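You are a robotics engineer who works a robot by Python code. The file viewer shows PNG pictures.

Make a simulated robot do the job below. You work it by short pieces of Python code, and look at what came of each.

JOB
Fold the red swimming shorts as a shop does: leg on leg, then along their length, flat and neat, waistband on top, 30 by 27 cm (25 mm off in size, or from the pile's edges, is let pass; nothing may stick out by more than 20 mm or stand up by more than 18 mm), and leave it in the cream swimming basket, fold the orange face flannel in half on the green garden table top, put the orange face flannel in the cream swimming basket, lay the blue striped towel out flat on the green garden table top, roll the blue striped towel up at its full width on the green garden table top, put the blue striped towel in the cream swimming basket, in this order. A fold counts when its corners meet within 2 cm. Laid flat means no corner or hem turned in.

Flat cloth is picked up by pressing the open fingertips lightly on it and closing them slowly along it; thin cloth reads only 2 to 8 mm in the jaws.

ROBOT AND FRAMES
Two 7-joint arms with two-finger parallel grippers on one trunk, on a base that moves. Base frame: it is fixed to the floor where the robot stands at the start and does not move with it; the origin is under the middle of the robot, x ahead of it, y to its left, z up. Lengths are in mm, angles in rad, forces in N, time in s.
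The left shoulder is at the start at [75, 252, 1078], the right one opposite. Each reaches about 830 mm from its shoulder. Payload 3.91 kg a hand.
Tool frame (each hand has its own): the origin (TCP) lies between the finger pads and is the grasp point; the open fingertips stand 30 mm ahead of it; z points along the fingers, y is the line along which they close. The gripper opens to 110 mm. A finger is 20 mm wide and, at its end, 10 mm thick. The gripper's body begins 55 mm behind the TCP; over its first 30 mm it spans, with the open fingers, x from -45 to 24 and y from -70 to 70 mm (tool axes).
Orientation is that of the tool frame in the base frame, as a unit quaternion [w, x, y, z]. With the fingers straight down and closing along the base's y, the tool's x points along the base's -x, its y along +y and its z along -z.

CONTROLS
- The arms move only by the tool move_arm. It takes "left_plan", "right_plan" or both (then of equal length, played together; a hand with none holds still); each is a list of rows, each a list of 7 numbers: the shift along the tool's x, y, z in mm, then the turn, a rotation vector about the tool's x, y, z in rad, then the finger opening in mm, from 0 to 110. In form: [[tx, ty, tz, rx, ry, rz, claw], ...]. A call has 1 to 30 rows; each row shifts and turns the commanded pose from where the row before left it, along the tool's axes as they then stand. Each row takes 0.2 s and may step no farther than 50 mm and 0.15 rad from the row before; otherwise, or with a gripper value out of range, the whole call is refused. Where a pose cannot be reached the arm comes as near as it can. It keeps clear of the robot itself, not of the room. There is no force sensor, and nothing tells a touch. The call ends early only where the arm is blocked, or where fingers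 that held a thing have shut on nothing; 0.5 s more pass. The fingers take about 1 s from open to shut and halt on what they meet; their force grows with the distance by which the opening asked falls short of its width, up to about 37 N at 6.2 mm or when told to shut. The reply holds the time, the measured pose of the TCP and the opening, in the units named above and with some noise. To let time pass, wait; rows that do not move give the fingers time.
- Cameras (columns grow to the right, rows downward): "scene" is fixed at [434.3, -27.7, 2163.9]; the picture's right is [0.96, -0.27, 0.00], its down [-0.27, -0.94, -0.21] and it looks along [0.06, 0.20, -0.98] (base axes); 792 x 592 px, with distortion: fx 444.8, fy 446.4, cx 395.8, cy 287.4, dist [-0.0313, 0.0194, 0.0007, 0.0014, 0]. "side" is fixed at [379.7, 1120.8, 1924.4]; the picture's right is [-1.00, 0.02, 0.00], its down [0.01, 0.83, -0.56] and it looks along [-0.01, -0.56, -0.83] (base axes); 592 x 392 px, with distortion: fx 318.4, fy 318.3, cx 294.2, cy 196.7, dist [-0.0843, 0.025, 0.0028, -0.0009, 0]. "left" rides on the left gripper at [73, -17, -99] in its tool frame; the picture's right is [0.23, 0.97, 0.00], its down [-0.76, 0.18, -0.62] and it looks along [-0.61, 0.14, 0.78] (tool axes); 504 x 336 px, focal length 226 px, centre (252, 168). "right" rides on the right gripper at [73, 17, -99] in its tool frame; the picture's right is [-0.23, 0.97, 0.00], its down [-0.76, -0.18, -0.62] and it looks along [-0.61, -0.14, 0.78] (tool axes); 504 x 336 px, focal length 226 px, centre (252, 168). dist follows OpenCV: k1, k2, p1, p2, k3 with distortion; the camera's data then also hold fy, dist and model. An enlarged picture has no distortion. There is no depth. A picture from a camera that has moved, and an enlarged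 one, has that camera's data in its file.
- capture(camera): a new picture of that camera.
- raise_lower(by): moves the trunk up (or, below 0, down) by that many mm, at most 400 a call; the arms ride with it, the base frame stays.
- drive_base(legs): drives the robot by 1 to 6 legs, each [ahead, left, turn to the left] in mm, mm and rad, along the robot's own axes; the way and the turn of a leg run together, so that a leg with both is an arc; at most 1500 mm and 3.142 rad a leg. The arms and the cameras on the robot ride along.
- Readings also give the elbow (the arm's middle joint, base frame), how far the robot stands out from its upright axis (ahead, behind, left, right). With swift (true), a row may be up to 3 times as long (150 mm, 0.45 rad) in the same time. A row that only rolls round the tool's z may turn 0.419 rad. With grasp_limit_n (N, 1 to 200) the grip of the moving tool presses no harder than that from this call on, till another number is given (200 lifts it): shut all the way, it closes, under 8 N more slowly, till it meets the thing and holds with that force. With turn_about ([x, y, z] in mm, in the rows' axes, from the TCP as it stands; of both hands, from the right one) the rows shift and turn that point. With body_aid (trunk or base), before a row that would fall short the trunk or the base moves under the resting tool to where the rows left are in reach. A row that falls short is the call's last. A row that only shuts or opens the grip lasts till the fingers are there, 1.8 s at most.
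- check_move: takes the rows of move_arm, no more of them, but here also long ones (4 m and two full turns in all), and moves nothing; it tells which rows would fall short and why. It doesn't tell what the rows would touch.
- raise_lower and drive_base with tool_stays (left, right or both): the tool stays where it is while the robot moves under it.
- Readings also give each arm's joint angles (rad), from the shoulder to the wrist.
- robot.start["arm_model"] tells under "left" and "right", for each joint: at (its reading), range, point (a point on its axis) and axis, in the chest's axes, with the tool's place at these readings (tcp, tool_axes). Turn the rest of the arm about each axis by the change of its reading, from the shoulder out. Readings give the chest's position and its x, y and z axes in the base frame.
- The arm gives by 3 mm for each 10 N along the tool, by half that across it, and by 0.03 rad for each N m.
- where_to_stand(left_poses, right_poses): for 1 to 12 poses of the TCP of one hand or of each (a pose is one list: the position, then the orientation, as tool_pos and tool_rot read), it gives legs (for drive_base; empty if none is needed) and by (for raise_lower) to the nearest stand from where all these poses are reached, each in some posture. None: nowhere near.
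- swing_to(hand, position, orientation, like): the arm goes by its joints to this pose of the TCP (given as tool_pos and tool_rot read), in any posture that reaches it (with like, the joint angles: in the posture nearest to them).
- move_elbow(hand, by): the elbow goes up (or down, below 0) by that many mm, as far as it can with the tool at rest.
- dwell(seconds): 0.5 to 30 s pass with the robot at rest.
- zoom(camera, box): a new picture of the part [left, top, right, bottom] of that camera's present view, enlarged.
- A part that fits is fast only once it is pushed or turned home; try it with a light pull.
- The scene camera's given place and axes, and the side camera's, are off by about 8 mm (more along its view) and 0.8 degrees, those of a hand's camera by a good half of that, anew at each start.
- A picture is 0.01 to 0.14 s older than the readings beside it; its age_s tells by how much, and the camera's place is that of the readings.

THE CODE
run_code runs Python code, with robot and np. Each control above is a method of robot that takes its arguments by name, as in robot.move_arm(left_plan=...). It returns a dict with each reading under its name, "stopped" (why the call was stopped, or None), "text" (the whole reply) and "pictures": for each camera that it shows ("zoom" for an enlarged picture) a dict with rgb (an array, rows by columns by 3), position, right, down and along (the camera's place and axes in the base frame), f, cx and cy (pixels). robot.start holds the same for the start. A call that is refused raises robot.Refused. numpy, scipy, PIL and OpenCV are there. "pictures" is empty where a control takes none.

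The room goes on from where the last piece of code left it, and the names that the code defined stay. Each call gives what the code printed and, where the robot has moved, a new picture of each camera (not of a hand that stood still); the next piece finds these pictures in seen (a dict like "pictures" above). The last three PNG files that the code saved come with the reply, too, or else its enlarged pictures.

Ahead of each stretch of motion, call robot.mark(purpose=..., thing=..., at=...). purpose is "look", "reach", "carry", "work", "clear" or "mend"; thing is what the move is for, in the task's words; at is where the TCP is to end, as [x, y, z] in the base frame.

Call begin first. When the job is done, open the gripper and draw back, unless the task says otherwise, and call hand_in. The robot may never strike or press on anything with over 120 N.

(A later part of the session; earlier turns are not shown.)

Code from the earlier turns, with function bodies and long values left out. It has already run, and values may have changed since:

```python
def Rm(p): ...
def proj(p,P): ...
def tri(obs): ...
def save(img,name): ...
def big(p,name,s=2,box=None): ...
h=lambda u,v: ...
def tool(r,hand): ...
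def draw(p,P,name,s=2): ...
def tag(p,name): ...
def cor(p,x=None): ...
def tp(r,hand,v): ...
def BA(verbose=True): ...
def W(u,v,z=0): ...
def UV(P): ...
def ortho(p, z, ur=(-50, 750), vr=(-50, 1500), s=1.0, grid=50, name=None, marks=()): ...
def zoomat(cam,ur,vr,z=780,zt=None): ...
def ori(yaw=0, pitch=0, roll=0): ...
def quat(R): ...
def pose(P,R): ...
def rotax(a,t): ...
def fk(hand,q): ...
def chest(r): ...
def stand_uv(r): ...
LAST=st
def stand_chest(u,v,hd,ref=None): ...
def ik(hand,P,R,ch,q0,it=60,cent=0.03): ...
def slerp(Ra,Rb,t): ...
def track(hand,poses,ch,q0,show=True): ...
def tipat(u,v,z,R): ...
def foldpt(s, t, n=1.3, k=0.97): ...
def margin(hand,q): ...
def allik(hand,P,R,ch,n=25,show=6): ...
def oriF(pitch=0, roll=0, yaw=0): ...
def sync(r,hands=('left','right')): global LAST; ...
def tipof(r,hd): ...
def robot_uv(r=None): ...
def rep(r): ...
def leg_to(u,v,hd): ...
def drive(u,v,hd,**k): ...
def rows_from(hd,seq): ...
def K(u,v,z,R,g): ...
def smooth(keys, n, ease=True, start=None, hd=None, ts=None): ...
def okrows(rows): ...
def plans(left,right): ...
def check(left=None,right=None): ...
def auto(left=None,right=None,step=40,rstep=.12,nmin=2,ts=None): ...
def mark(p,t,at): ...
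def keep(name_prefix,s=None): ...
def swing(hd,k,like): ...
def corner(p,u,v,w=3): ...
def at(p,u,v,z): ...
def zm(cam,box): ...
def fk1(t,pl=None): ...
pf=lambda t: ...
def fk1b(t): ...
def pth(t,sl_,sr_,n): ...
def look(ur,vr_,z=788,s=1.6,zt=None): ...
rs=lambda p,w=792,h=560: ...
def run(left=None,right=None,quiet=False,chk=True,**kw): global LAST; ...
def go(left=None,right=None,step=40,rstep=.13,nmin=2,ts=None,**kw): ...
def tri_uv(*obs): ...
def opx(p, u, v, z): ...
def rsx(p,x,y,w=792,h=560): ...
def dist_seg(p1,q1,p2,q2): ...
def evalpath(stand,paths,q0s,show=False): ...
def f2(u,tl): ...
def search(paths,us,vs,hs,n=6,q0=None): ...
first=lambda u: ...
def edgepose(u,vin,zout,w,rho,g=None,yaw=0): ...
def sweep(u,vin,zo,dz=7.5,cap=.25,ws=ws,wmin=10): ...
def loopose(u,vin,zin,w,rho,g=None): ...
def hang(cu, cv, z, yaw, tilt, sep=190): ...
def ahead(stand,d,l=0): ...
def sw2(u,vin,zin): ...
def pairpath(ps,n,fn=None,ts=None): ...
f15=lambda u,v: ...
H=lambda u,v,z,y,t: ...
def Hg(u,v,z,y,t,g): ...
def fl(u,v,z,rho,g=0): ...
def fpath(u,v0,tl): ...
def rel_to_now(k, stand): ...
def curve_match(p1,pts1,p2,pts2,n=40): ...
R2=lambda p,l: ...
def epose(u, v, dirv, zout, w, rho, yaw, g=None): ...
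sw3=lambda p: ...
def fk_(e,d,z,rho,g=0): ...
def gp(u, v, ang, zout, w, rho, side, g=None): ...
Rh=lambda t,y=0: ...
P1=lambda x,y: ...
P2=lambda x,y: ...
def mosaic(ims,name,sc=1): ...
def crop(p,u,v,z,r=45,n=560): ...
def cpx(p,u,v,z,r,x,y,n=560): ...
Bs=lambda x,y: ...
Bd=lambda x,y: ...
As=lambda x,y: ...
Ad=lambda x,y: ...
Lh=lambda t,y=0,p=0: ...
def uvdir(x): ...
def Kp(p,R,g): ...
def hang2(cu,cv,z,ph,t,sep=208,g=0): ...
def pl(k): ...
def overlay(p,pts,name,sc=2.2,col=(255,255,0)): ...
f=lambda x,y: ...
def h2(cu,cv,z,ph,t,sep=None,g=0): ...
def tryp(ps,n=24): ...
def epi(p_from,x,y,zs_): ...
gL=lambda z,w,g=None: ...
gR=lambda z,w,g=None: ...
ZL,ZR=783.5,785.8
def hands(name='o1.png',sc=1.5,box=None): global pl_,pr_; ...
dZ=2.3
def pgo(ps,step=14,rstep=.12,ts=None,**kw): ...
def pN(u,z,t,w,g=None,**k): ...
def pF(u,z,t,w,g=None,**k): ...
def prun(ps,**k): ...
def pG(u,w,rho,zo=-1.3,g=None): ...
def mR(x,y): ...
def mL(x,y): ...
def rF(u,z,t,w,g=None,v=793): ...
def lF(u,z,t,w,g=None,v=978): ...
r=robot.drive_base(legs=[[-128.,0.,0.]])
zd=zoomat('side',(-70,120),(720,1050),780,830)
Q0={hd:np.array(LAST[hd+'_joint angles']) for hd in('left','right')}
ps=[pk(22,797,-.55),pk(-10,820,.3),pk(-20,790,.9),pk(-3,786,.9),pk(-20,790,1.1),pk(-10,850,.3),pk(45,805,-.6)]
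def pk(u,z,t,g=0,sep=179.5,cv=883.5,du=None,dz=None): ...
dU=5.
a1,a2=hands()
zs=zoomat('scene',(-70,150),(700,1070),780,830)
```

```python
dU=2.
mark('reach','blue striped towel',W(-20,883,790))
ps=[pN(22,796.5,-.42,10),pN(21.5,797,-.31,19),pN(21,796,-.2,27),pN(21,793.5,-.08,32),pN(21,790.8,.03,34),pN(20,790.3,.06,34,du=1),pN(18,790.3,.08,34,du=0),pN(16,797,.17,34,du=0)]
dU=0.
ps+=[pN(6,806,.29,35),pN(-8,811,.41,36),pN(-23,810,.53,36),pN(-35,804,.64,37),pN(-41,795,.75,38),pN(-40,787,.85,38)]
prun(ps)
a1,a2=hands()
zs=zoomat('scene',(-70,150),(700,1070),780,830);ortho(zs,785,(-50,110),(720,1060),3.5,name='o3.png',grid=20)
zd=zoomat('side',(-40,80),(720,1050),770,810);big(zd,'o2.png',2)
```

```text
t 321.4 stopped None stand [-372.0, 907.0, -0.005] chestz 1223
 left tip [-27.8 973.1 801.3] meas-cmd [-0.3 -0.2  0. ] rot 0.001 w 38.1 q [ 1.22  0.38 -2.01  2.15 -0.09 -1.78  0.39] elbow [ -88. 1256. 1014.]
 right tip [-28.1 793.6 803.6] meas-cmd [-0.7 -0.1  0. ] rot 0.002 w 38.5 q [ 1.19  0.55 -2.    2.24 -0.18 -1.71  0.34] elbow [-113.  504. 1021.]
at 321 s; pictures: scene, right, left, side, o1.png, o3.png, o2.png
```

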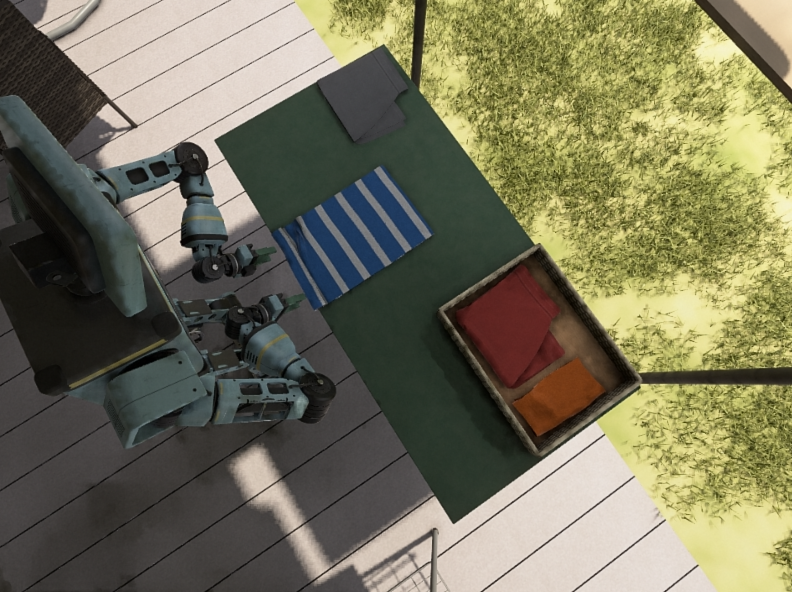

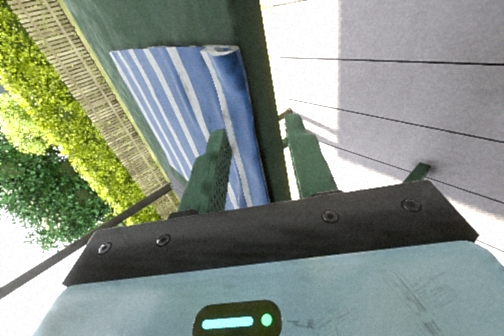

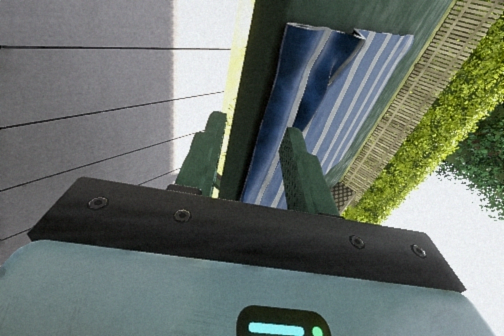

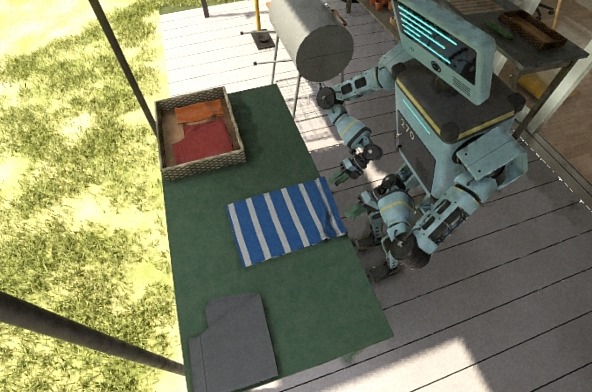

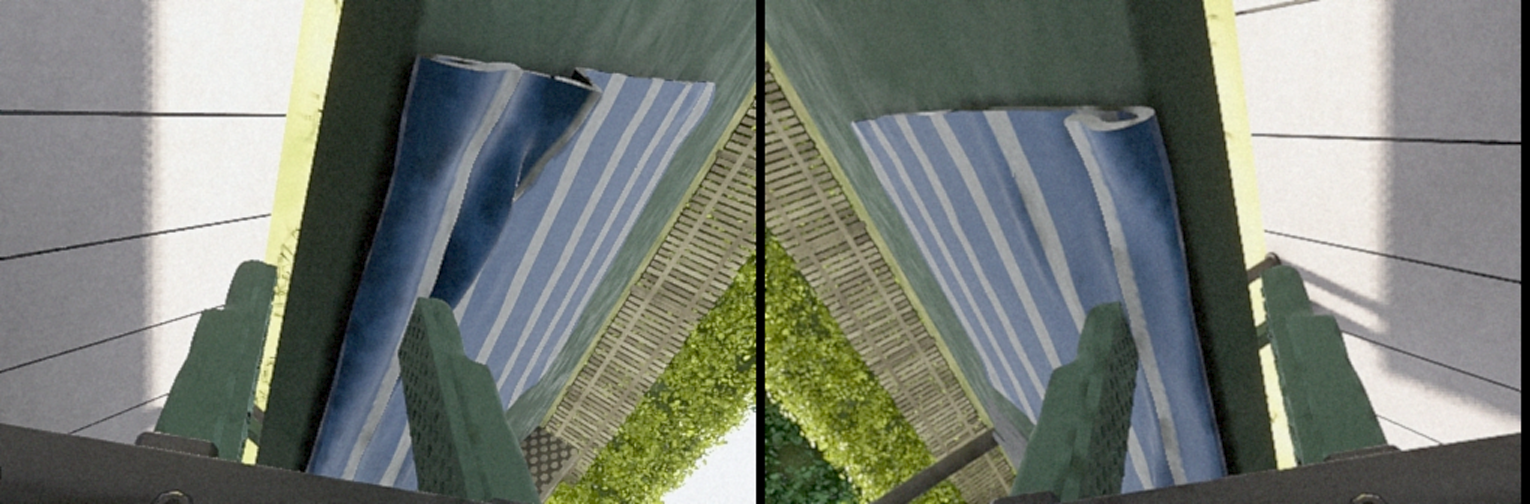

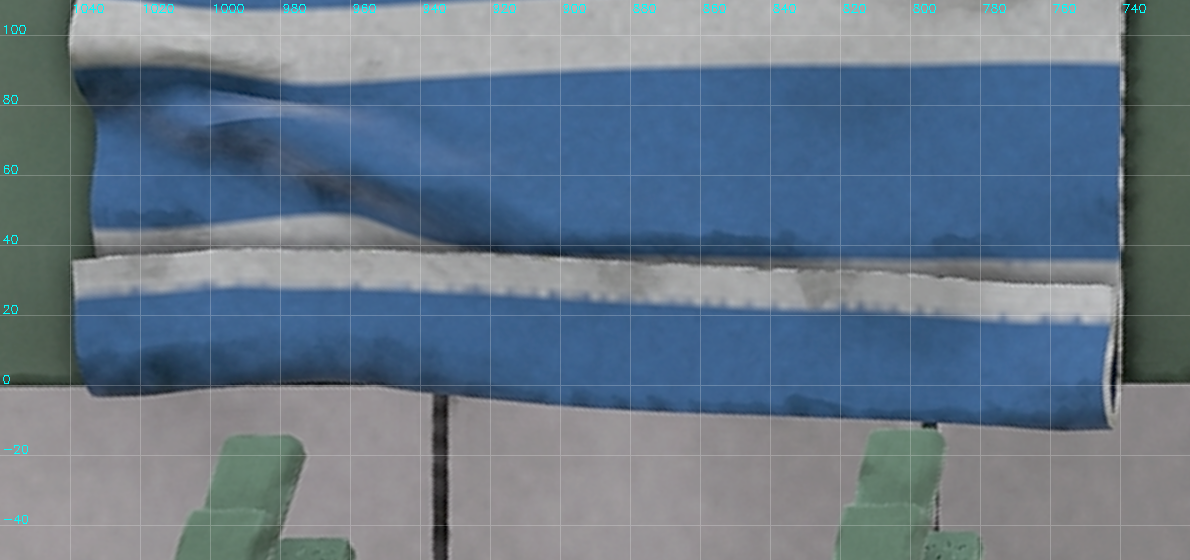

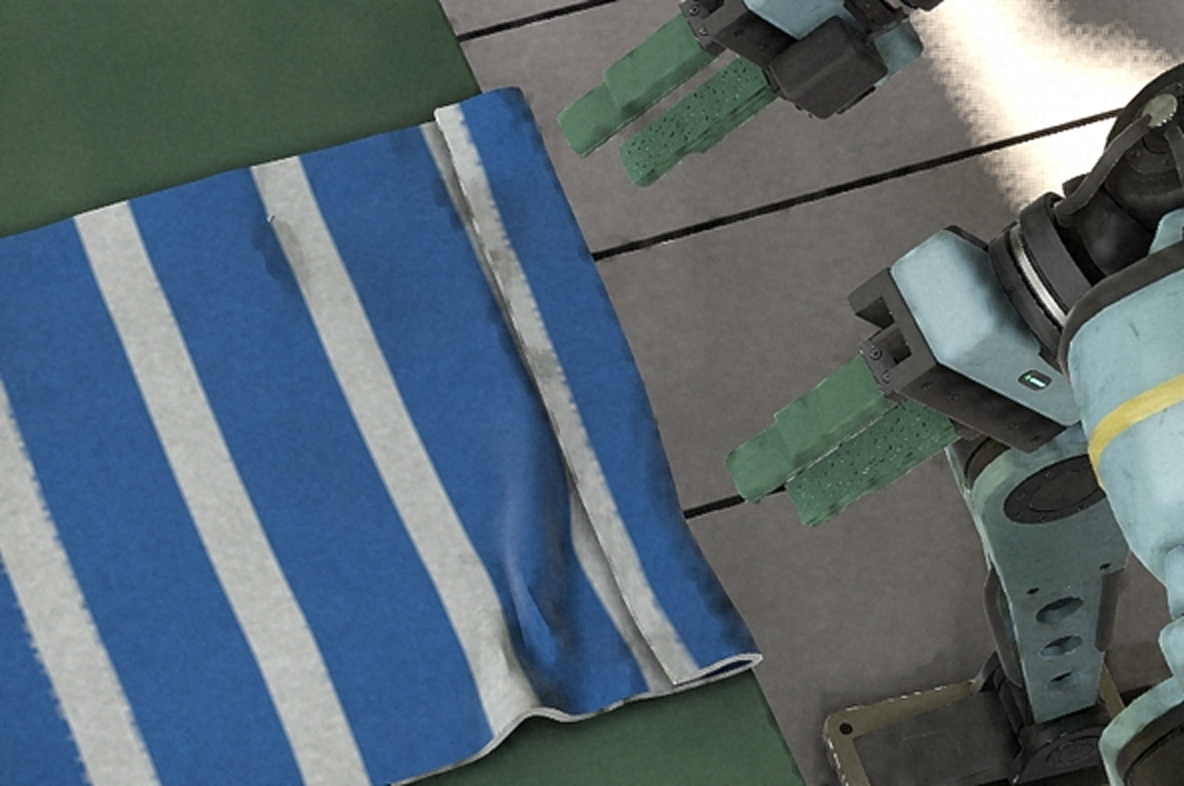

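```python
vL,vR=973,794
def lN(u,z,t,w,g=None,v=None): return K(u+w/2*np.cos(t),v or vL,z+w/2*np.sin(t),Lh(t),w if g is None else g)
def rN(u,z,t,w,g=None,v=None): return K(u+w/2*np.cos(t),v or vR,z+w/2*np.sin(t),Rh(t),w if g is None else g)
def lF(u,z,t,w,g=None,v=None): return K(u-w/2*np.cos(t),v or vL,z-w/2*np.sin(t),Lh(t),w if g is None else g)
def rF(u,z,t,w,g=None,v=None): return K(u-w/2*np.cos(t),v or vR,z-w/2*np.sin(t),Rh(t),w if g is None else g)
mark('mend','blue striped towel',W(-10,973,776))
run([lF(u,z,.85,38) for u,z in [(-6,809),(6,803),(15,798),(18,793),(18,790),(18,790)]],[rF(u,z,.85,38) for u,z in [(-6,811),(6,805),(14,800),(16,795),(16,792.3),(16,792.3)]])
run([lF(u,790,.85,38) for u in (14,8,2)],[rF(u,792.3,.85,38) for u in (15,13,11)])
a1,a2=hands()
zs=zoomat('scene',(-70,150),(700,1070),780,830);ortho(zs,785,(-50,110),(720,1060),3.5,name='o3.png',grid=20)
```

```text
t 322.7 stopped None stand [-372.0, 907.0, -0.005] chestz 1222
 left tip [  4.8 973.4 774.9] meas-cmd [-0.6  0.3 -0.8] rot 0.003 w 38.1 q [ 1.23  0.38 -2.    2.02 -0.08 -1.64  0.4 ] elbow [ -85. 1257. 1017.]
 right tip [  2.6 793.7 778.6] meas-cmd [-0.9 -0.2  0.6] rot 0.003 w 38.5 q [ 1.2   0.54 -1.97  2.11 -0.16 -1.59  0.34] elbow [-112.  506. 1021.]
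t 323.7 stopped None stand [-372.0, 907.0, -0.005] chestz 1222
 left tip [-11.1 973.4 775.5] meas-cmd [-0.6  0.4 -0.2] rot 0.003 w 38.1 q [ 1.21  0.38 -2.01  2.05 -0.1  -1.69  0.41] elbow [ -90. 1256. 1011.]
 right tip [ -2.8 794.3 777.9] meas-cmd [-1.3  0.4 -0.1] rot 0.003 w 38.5 q [ 1.19  0.54 -1.98  2.12 -0.17 -1.6   0.34] elbow [-113.  506. 1019.]
at 324 s; pictures: scene, right, left, side, o1.png, o3.png
```

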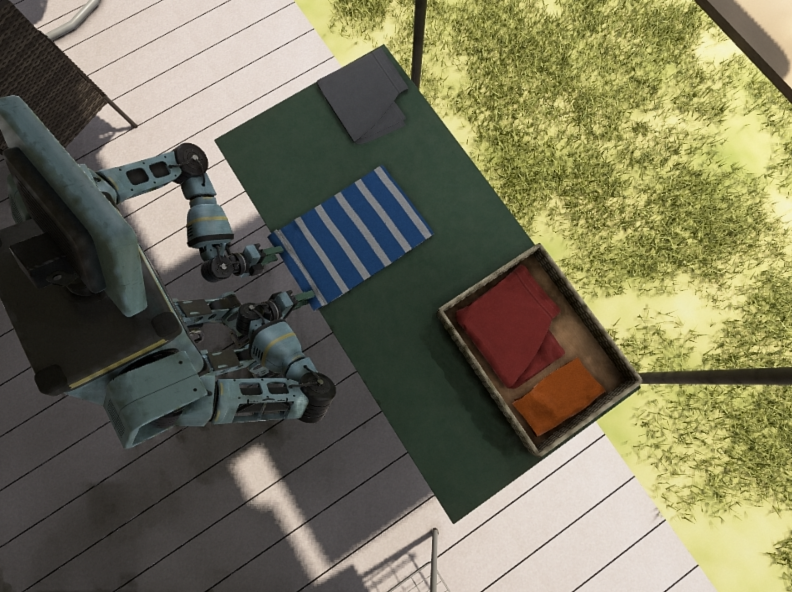

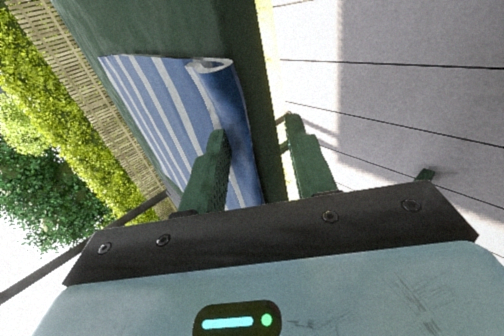

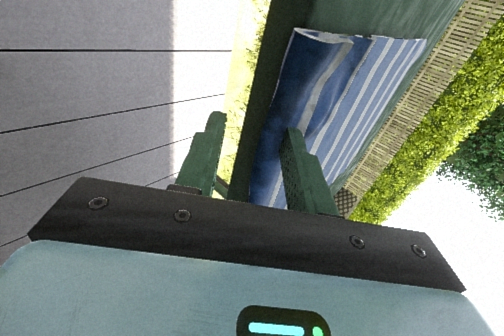

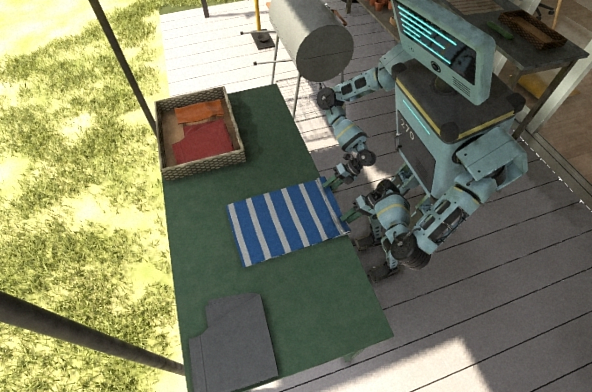

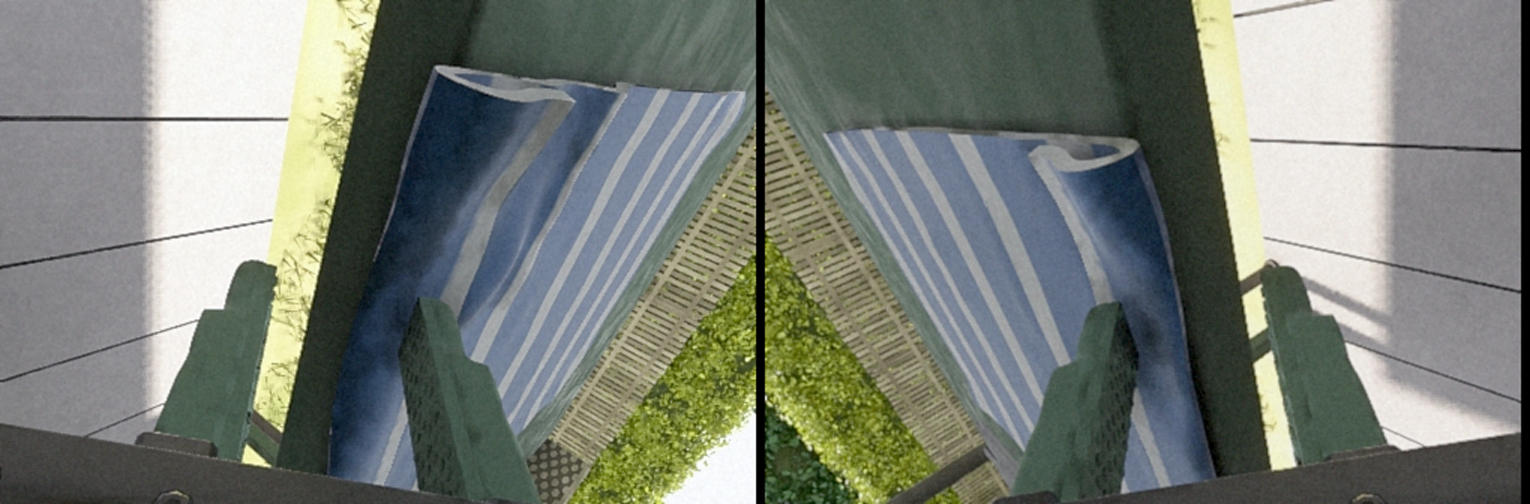

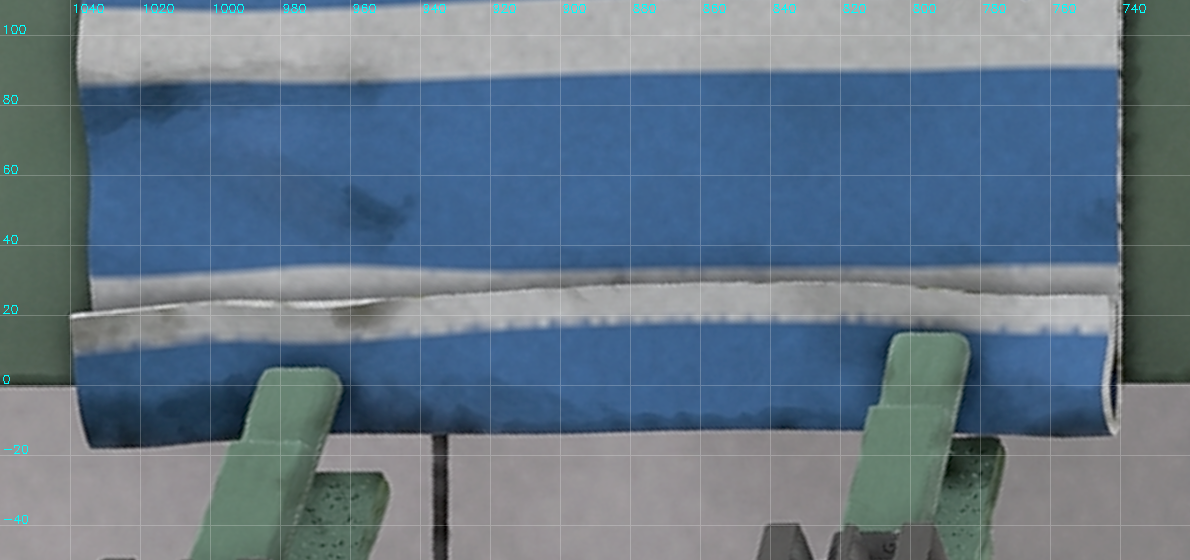

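```python
mark('reach','blue striped towel',W(0,883,790))
def scoop(extra=0,wend=6,t=.85):
    rows=[(-12,767,36+extra),(-5,771,33+extra),(-3,778,26+extra),(-2.5,784,18+extra),(-1.5,787.5,11+extra*.8)]
    Lr=[lN(u,z,t,w) for u,z,w in rows]+[lN(-1,788.5,t,wend,0)]*2
    Rr=[rN(u-.5,z+dZ,t,w) for u,z,w in rows]+[rN(-1.5,788.5+dZ,t,wend,0)]*2
    run(Lr,Rr)
scoop()
a1,a2=hands()
zd=zoomat('side',(-40,80),(720,1050),770,810);big(zd,'o2.png',2)
```

```text
t 325.6 stopped None stand [-372.0, 907.0, -0.005] chestz 1222
 left tip [9.000e-01 9.733e+02 7.906e+02] meas-cmd [-0.1  0.3 -0.2] rot 0.003 w 4.5 q [ 1.25  0.39 -2.    2.08 -0.06 -1.68  0.39] elbow [ -82. 1258. 1022.]
 right tip [5.000e-01 7.942e+02 7.931e+02] meas-cmd [-0.   0.2  0. ] rot 0.001 w 4.5 q [ 1.22  0.55 -1.97  2.16 -0.14 -1.61  0.33] elbow [-108.  504. 1027.]
at 326 s; pictures: scene, right, left, side, o1.png, o2.png
```

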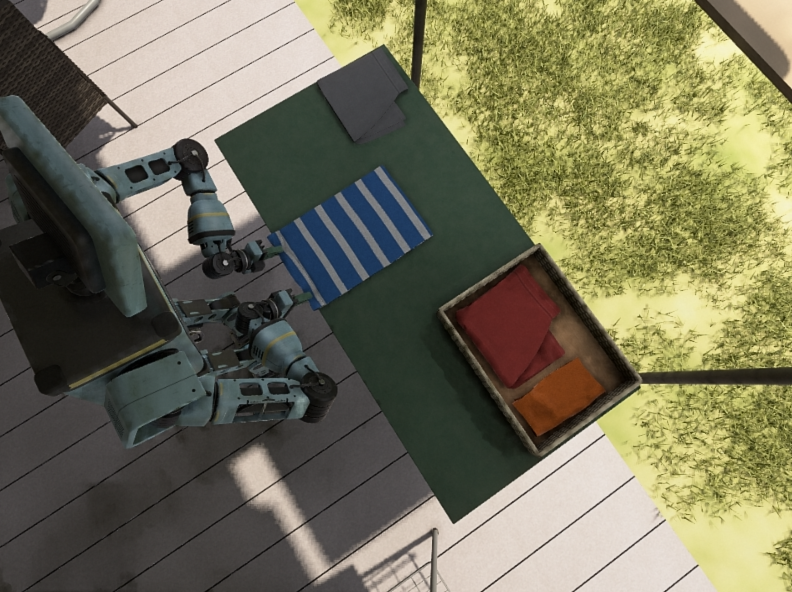

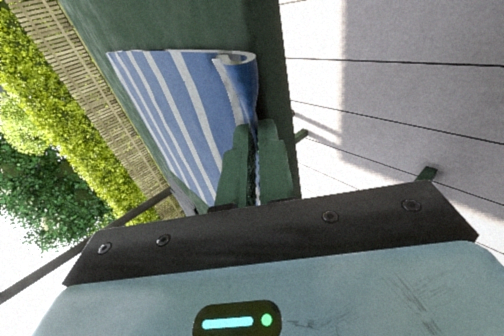

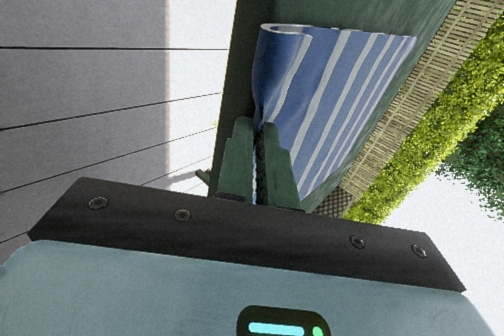

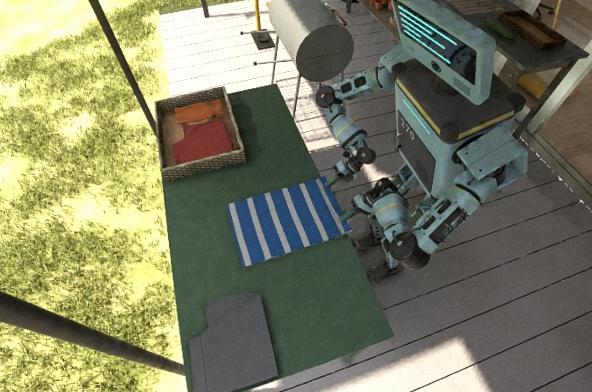

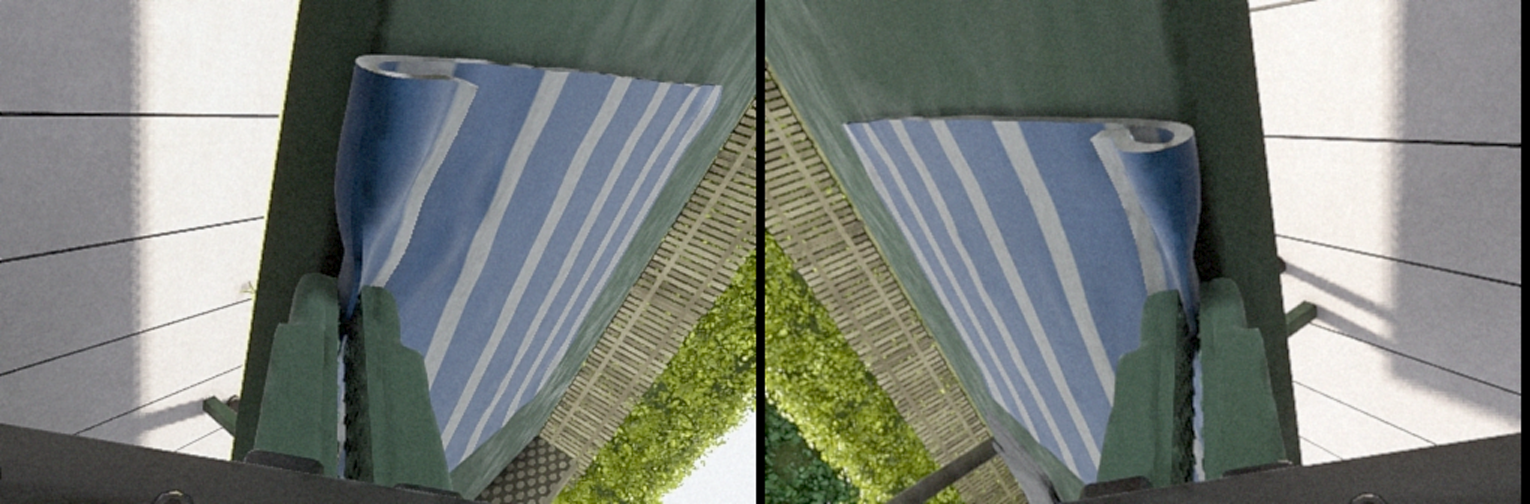

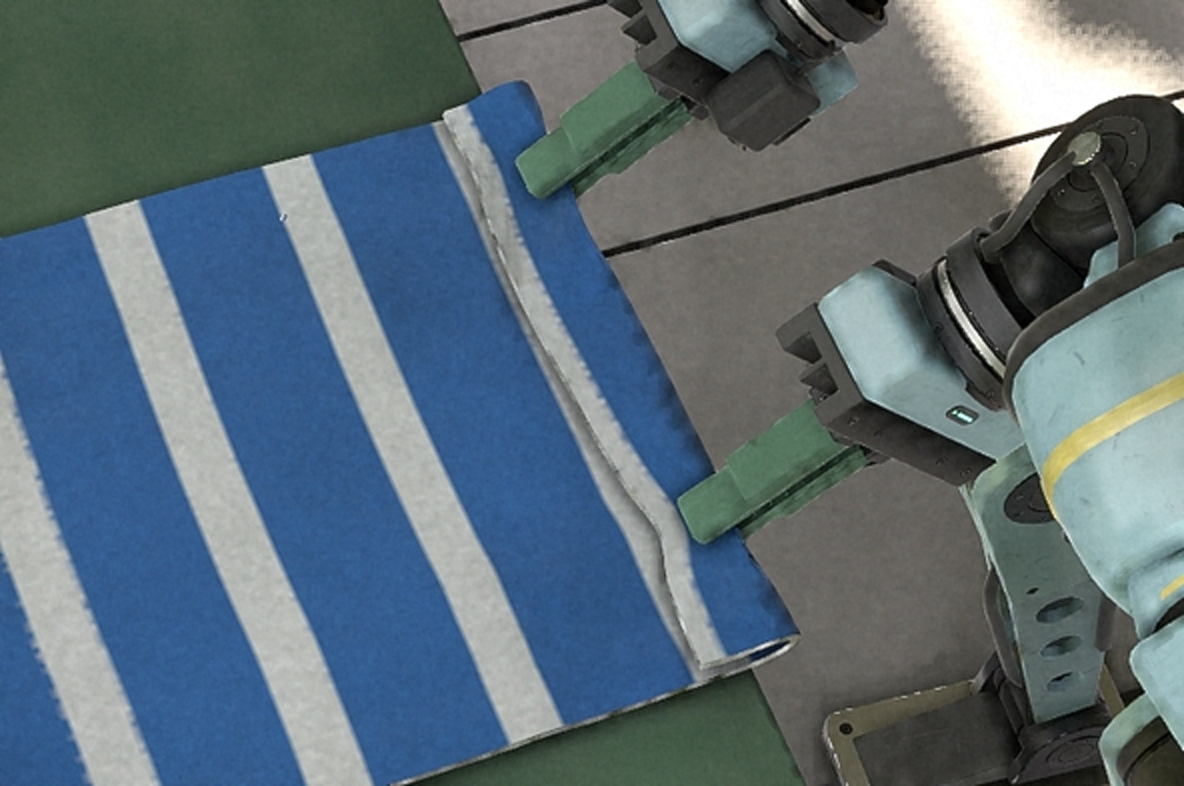

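```python
dU=0.
mark('work','blue striped towel',W(10,883,799))
pgo([pk(-41,793,.75),pk(-33,808,.45),pk(-15,821,.1),pk(2,815,-.25),pk(20,808,-.53),pk(21,801,-.65),pk(10,798.5,-.68)],step=16,rstep=.135,ts=[.18,.35,.52,.68,.82,.9,1])
a1,a2=hands()
zs=zoomat('scene',(-70,150),(700,1070),780,830);ortho(zs,785,(-50,110),(720,1060),3.5,name='o3.png',grid=20)
```

```text
t 330.4 stopped None stand [-372.0, 907.0, -0.005] chestz 1222
 left tip [  9.7 973.2 798.7] meas-cmd [-0.3  0.   0.2] rot 0.003 w 4.5 q [ 1.33  0.21 -1.46  1.13  1.64 -1.76 -0.64] elbow [ -47. 1199. 1051.]
 right tip [  9.4 794.6 801.7] meas-cmd [-0.8  0.8  1.1] rot 0.010 w 3.8 q [ 1.37  0.33 -1.51  1.22  1.68 -1.74 -0.67] elbow [ -53.  575. 1062.]
at 330 s; pictures: scene, right, left, side, o1.png, o3.png
```

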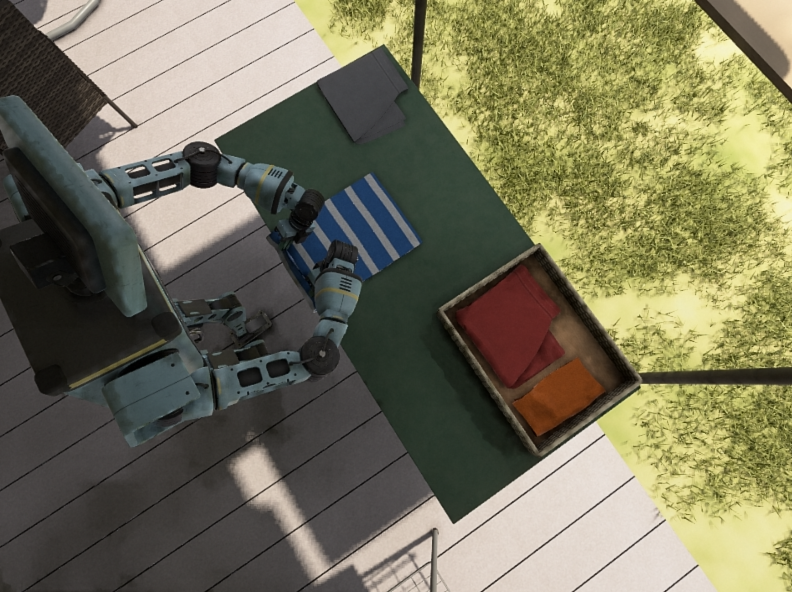

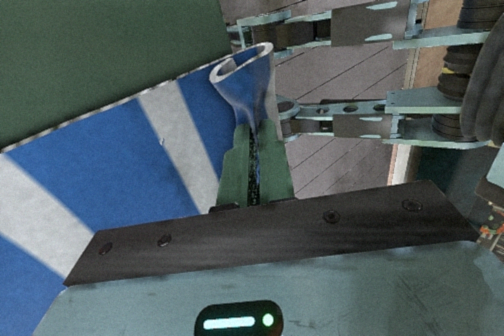

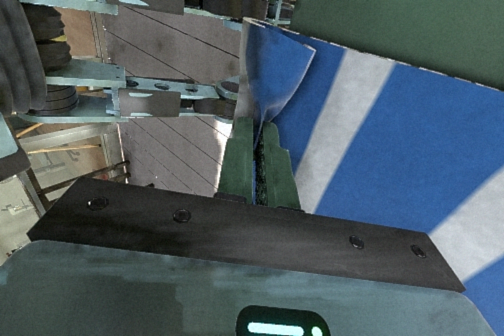

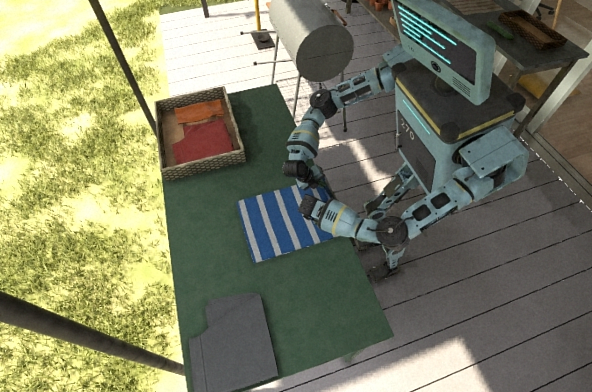

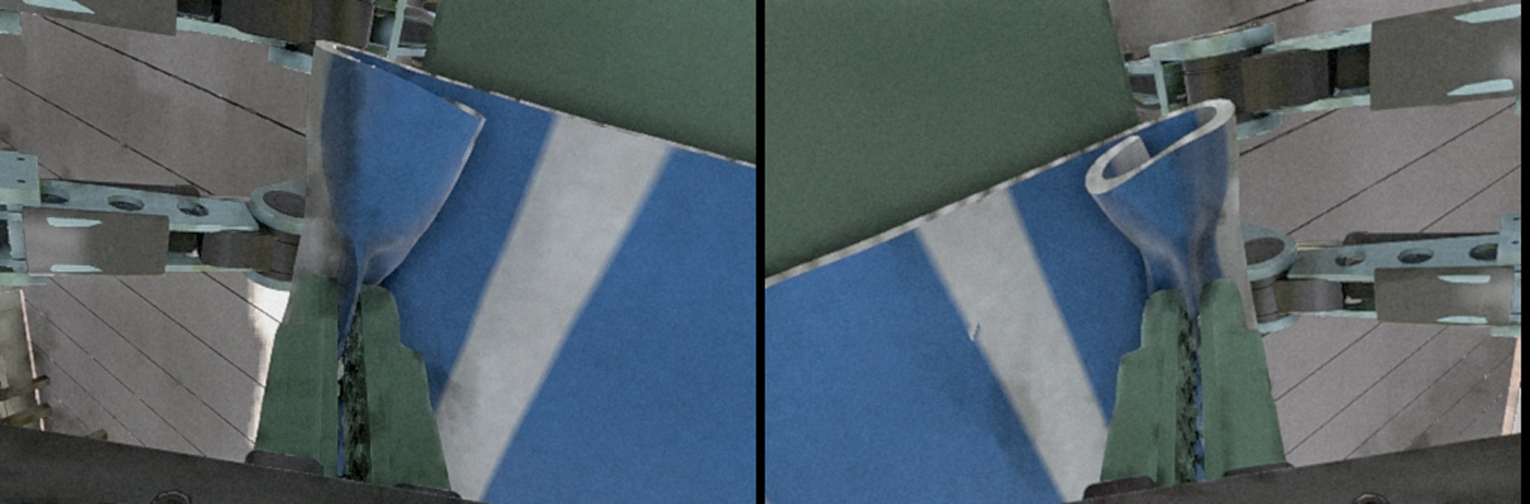

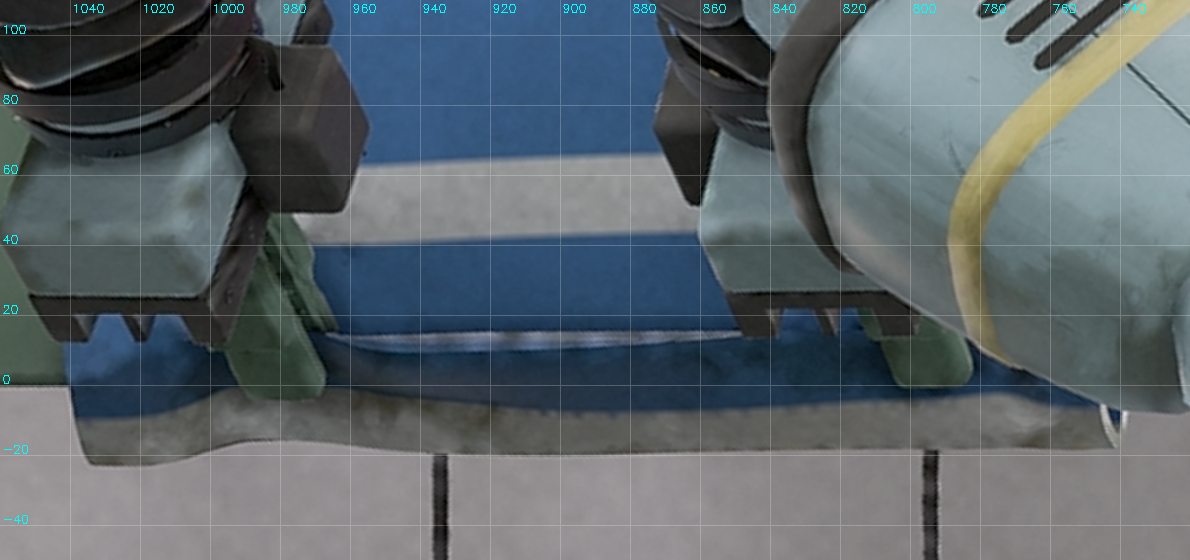

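```python
z1=zoomat('scene',(-30,50),(830,980),780,820);overlay(z1,[],'o1.png',1.6)
z2=zoomat('side',(-30,60),(740,1040),780,820);overlay(z2,[],'o2.png',2)
z3=tag(robot.zoom(camera='left',box=[215,5,345,135])['pictures']['zoom'],'left');z4=tag(robot.zoom(camera='right',box=[180,25,310,155])['pictures']['zoom'],'right')
mosaic([z3['rgb'],z4['rgb']],'o3.png',1.5)
```

```text
at 330 s; pictures: o1.png, o2.png, o3.png
```

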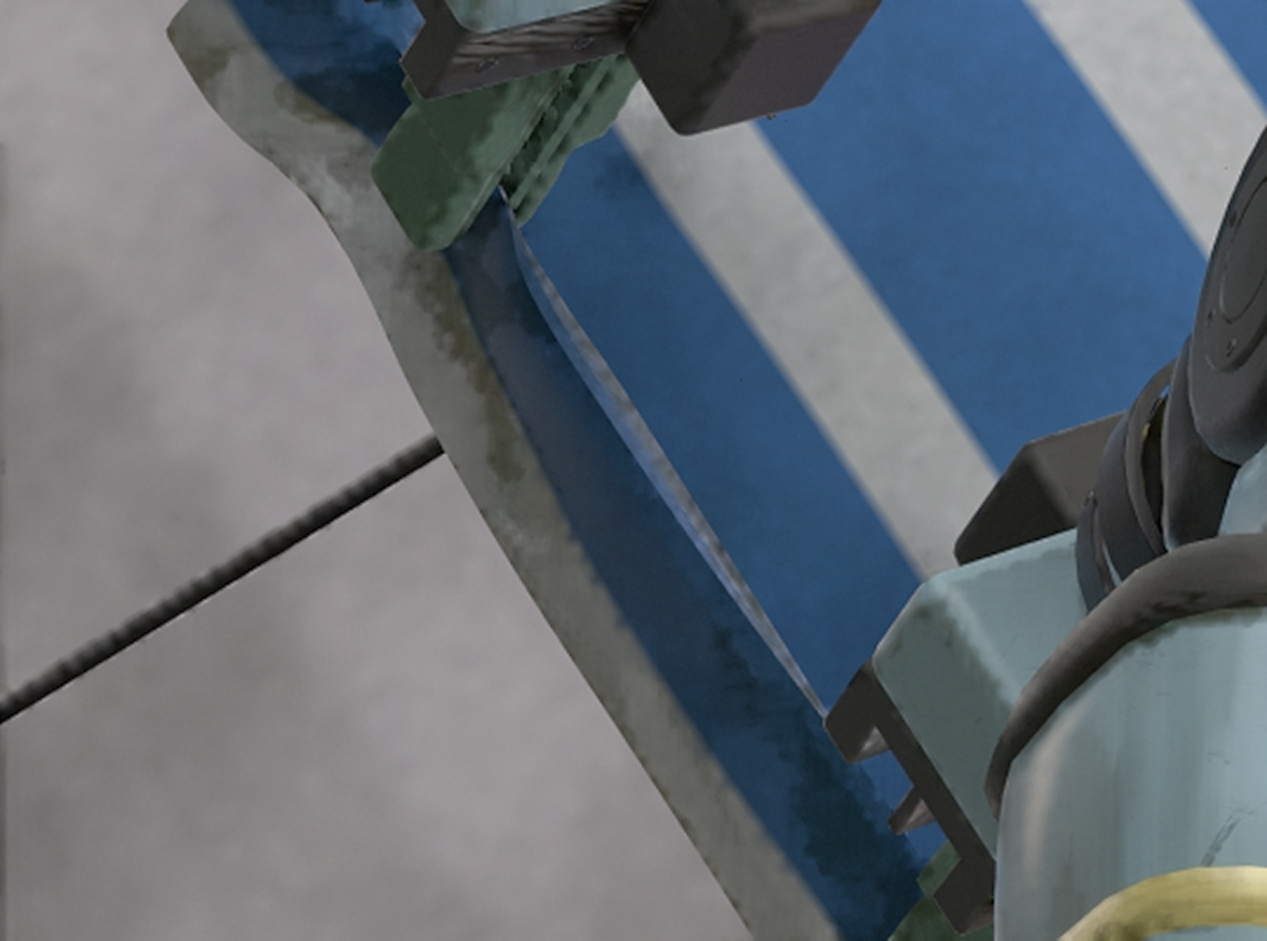

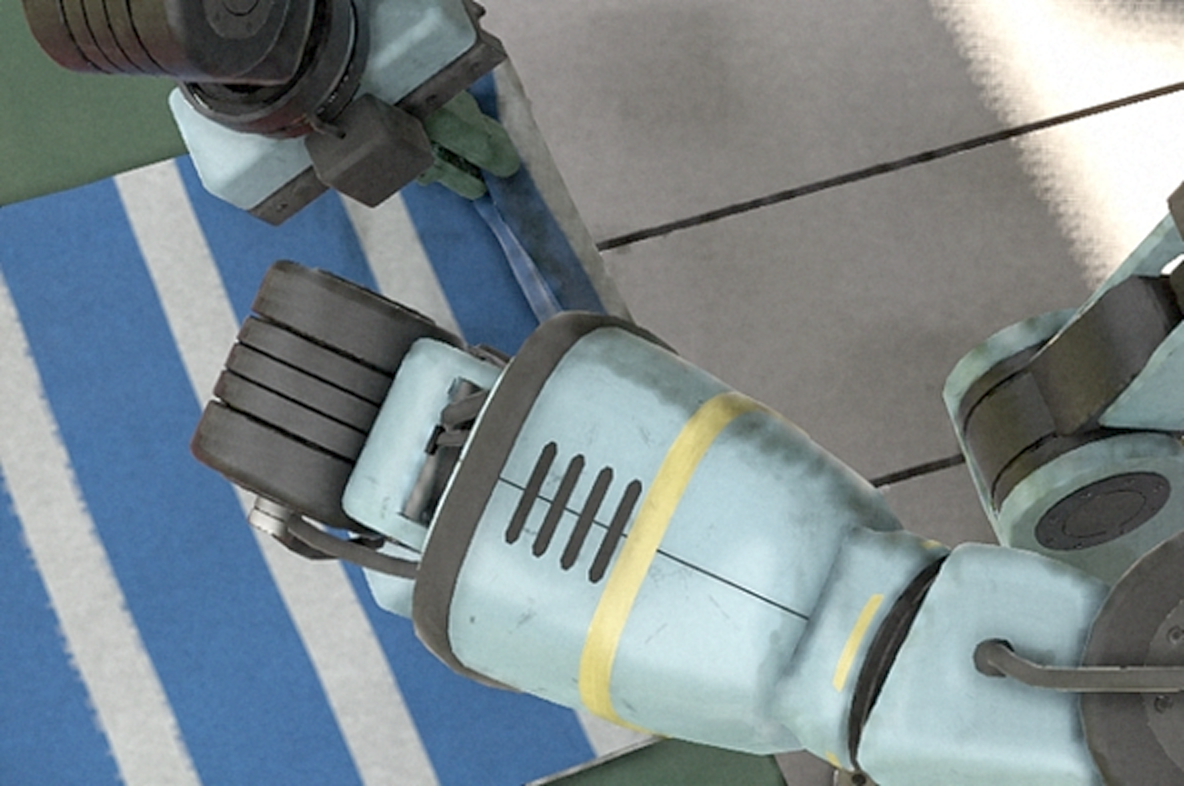

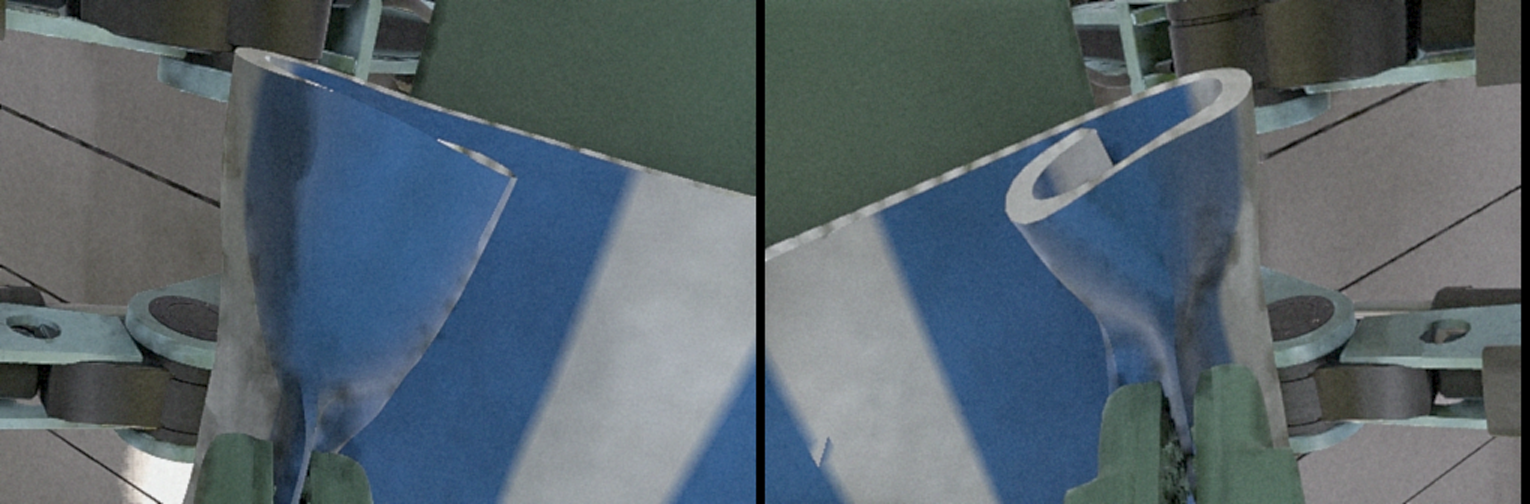

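```python
pgo([pk(19,801,-.68),pk(27,799.5,-.66)],step=7,nmin=4)
a1,a2=hands()
zs=zoomat('scene',(-70,150),(700,1070),780,830);ortho(zs,785,(-50,110),(720,1060),3.5,name='o3.png',grid=20)
```

```text
t 331.5 stopped None stand [-372.0, 907.0, -0.005] chestz 1222
 left tip [ 26.2 973.5 799.6] meas-cmd [-0.9  0.3  0.2] rot 0.004 w 4.5 q [ 1.35  0.19 -1.45  1.06  1.63 -1.76 -0.67] elbow [ -43. 1190. 1056.]
 right tip [ 27.1 794.  802.6] meas-cmd [0.  0.2 0.8] rot 0.003 w 3.8 q [ 1.38  0.3  -1.5   1.14  1.67 -1.75 -0.71] elbow [ -49.  586. 1066.]
at 332 s; pictures: scene, right, left, side, o1.png, o3.png
```

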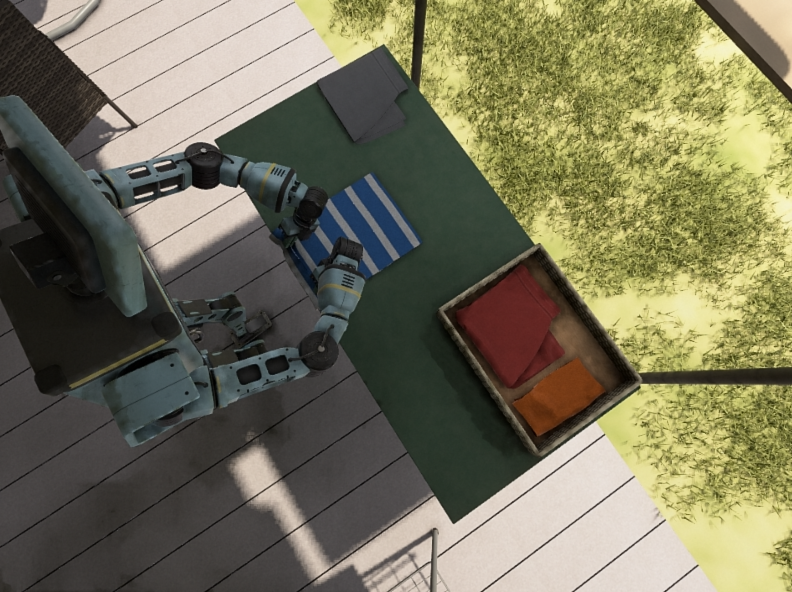

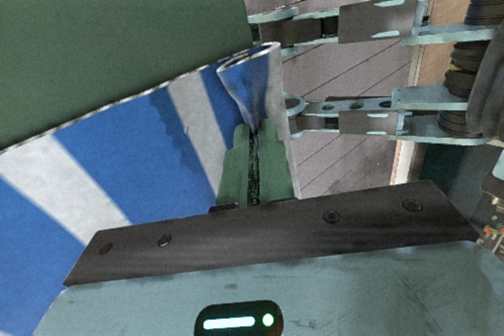

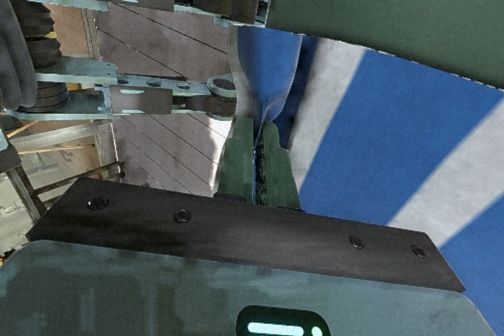

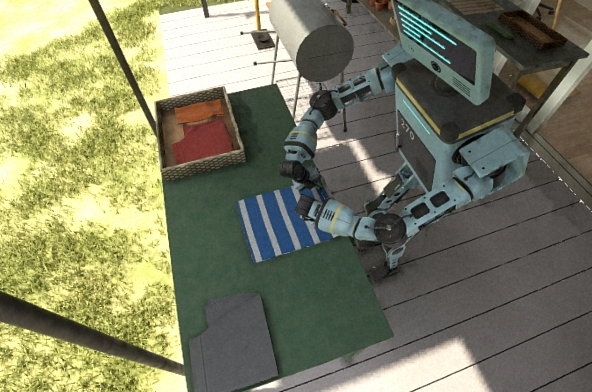

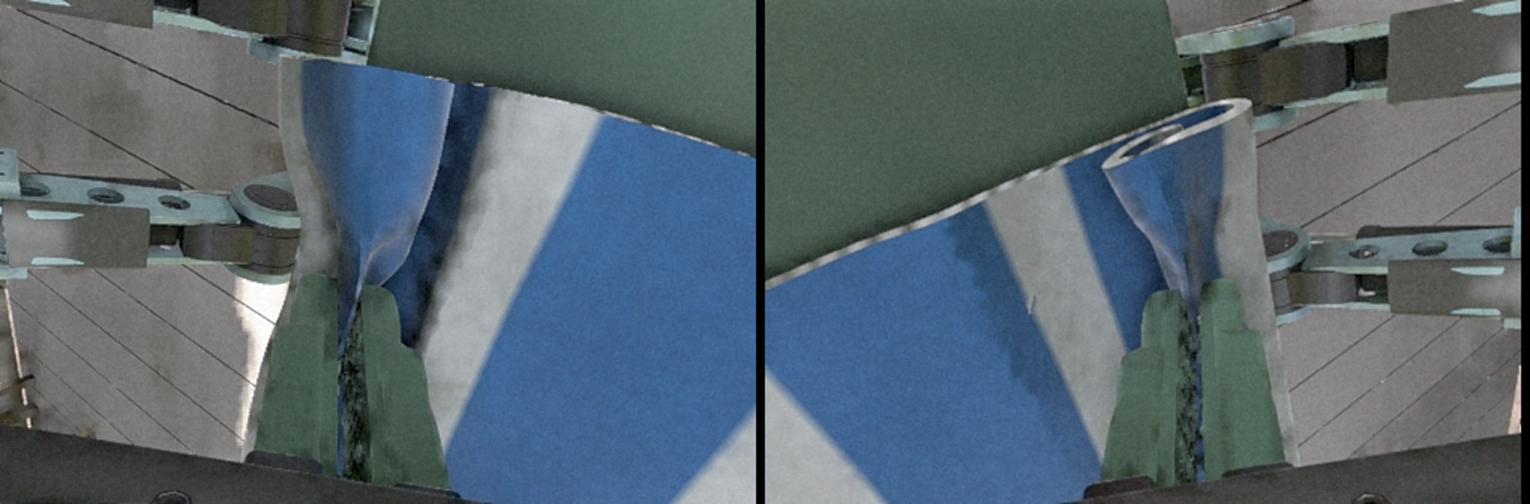

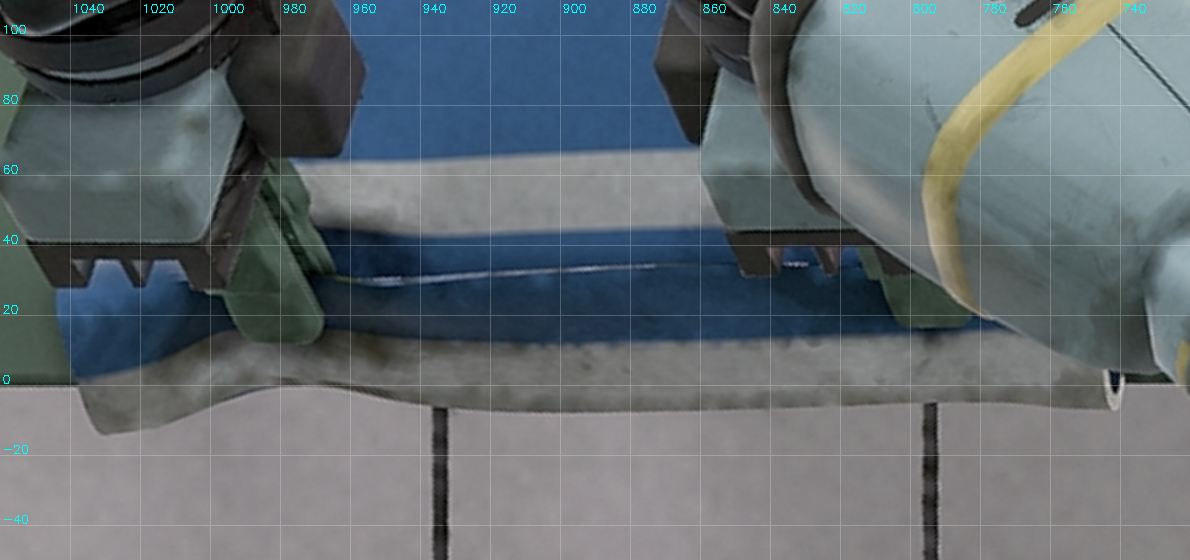

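```python
z1=zoomat('scene',(-20,60),(830,980),780,820);overlay(z1,[],'o1.png',1.6)
z2=zoomat('side',(-20,70),(780,930),780,820);overlay(z2,[],'o2.png',2)
z3=tag(robot.zoom(camera='left',box=[215,5,345,135])['pictures']['zoom'],'left');z4=tag(robot.zoom(camera='right',box=[180,25,310,155])['pictures']['zoom'],'right')
mosaic([z3['rgb'],z4['rgb']],'o3.png',1.5)
```

```text
at 332 s; pictures: o1.png, o2.png, o3.png
```

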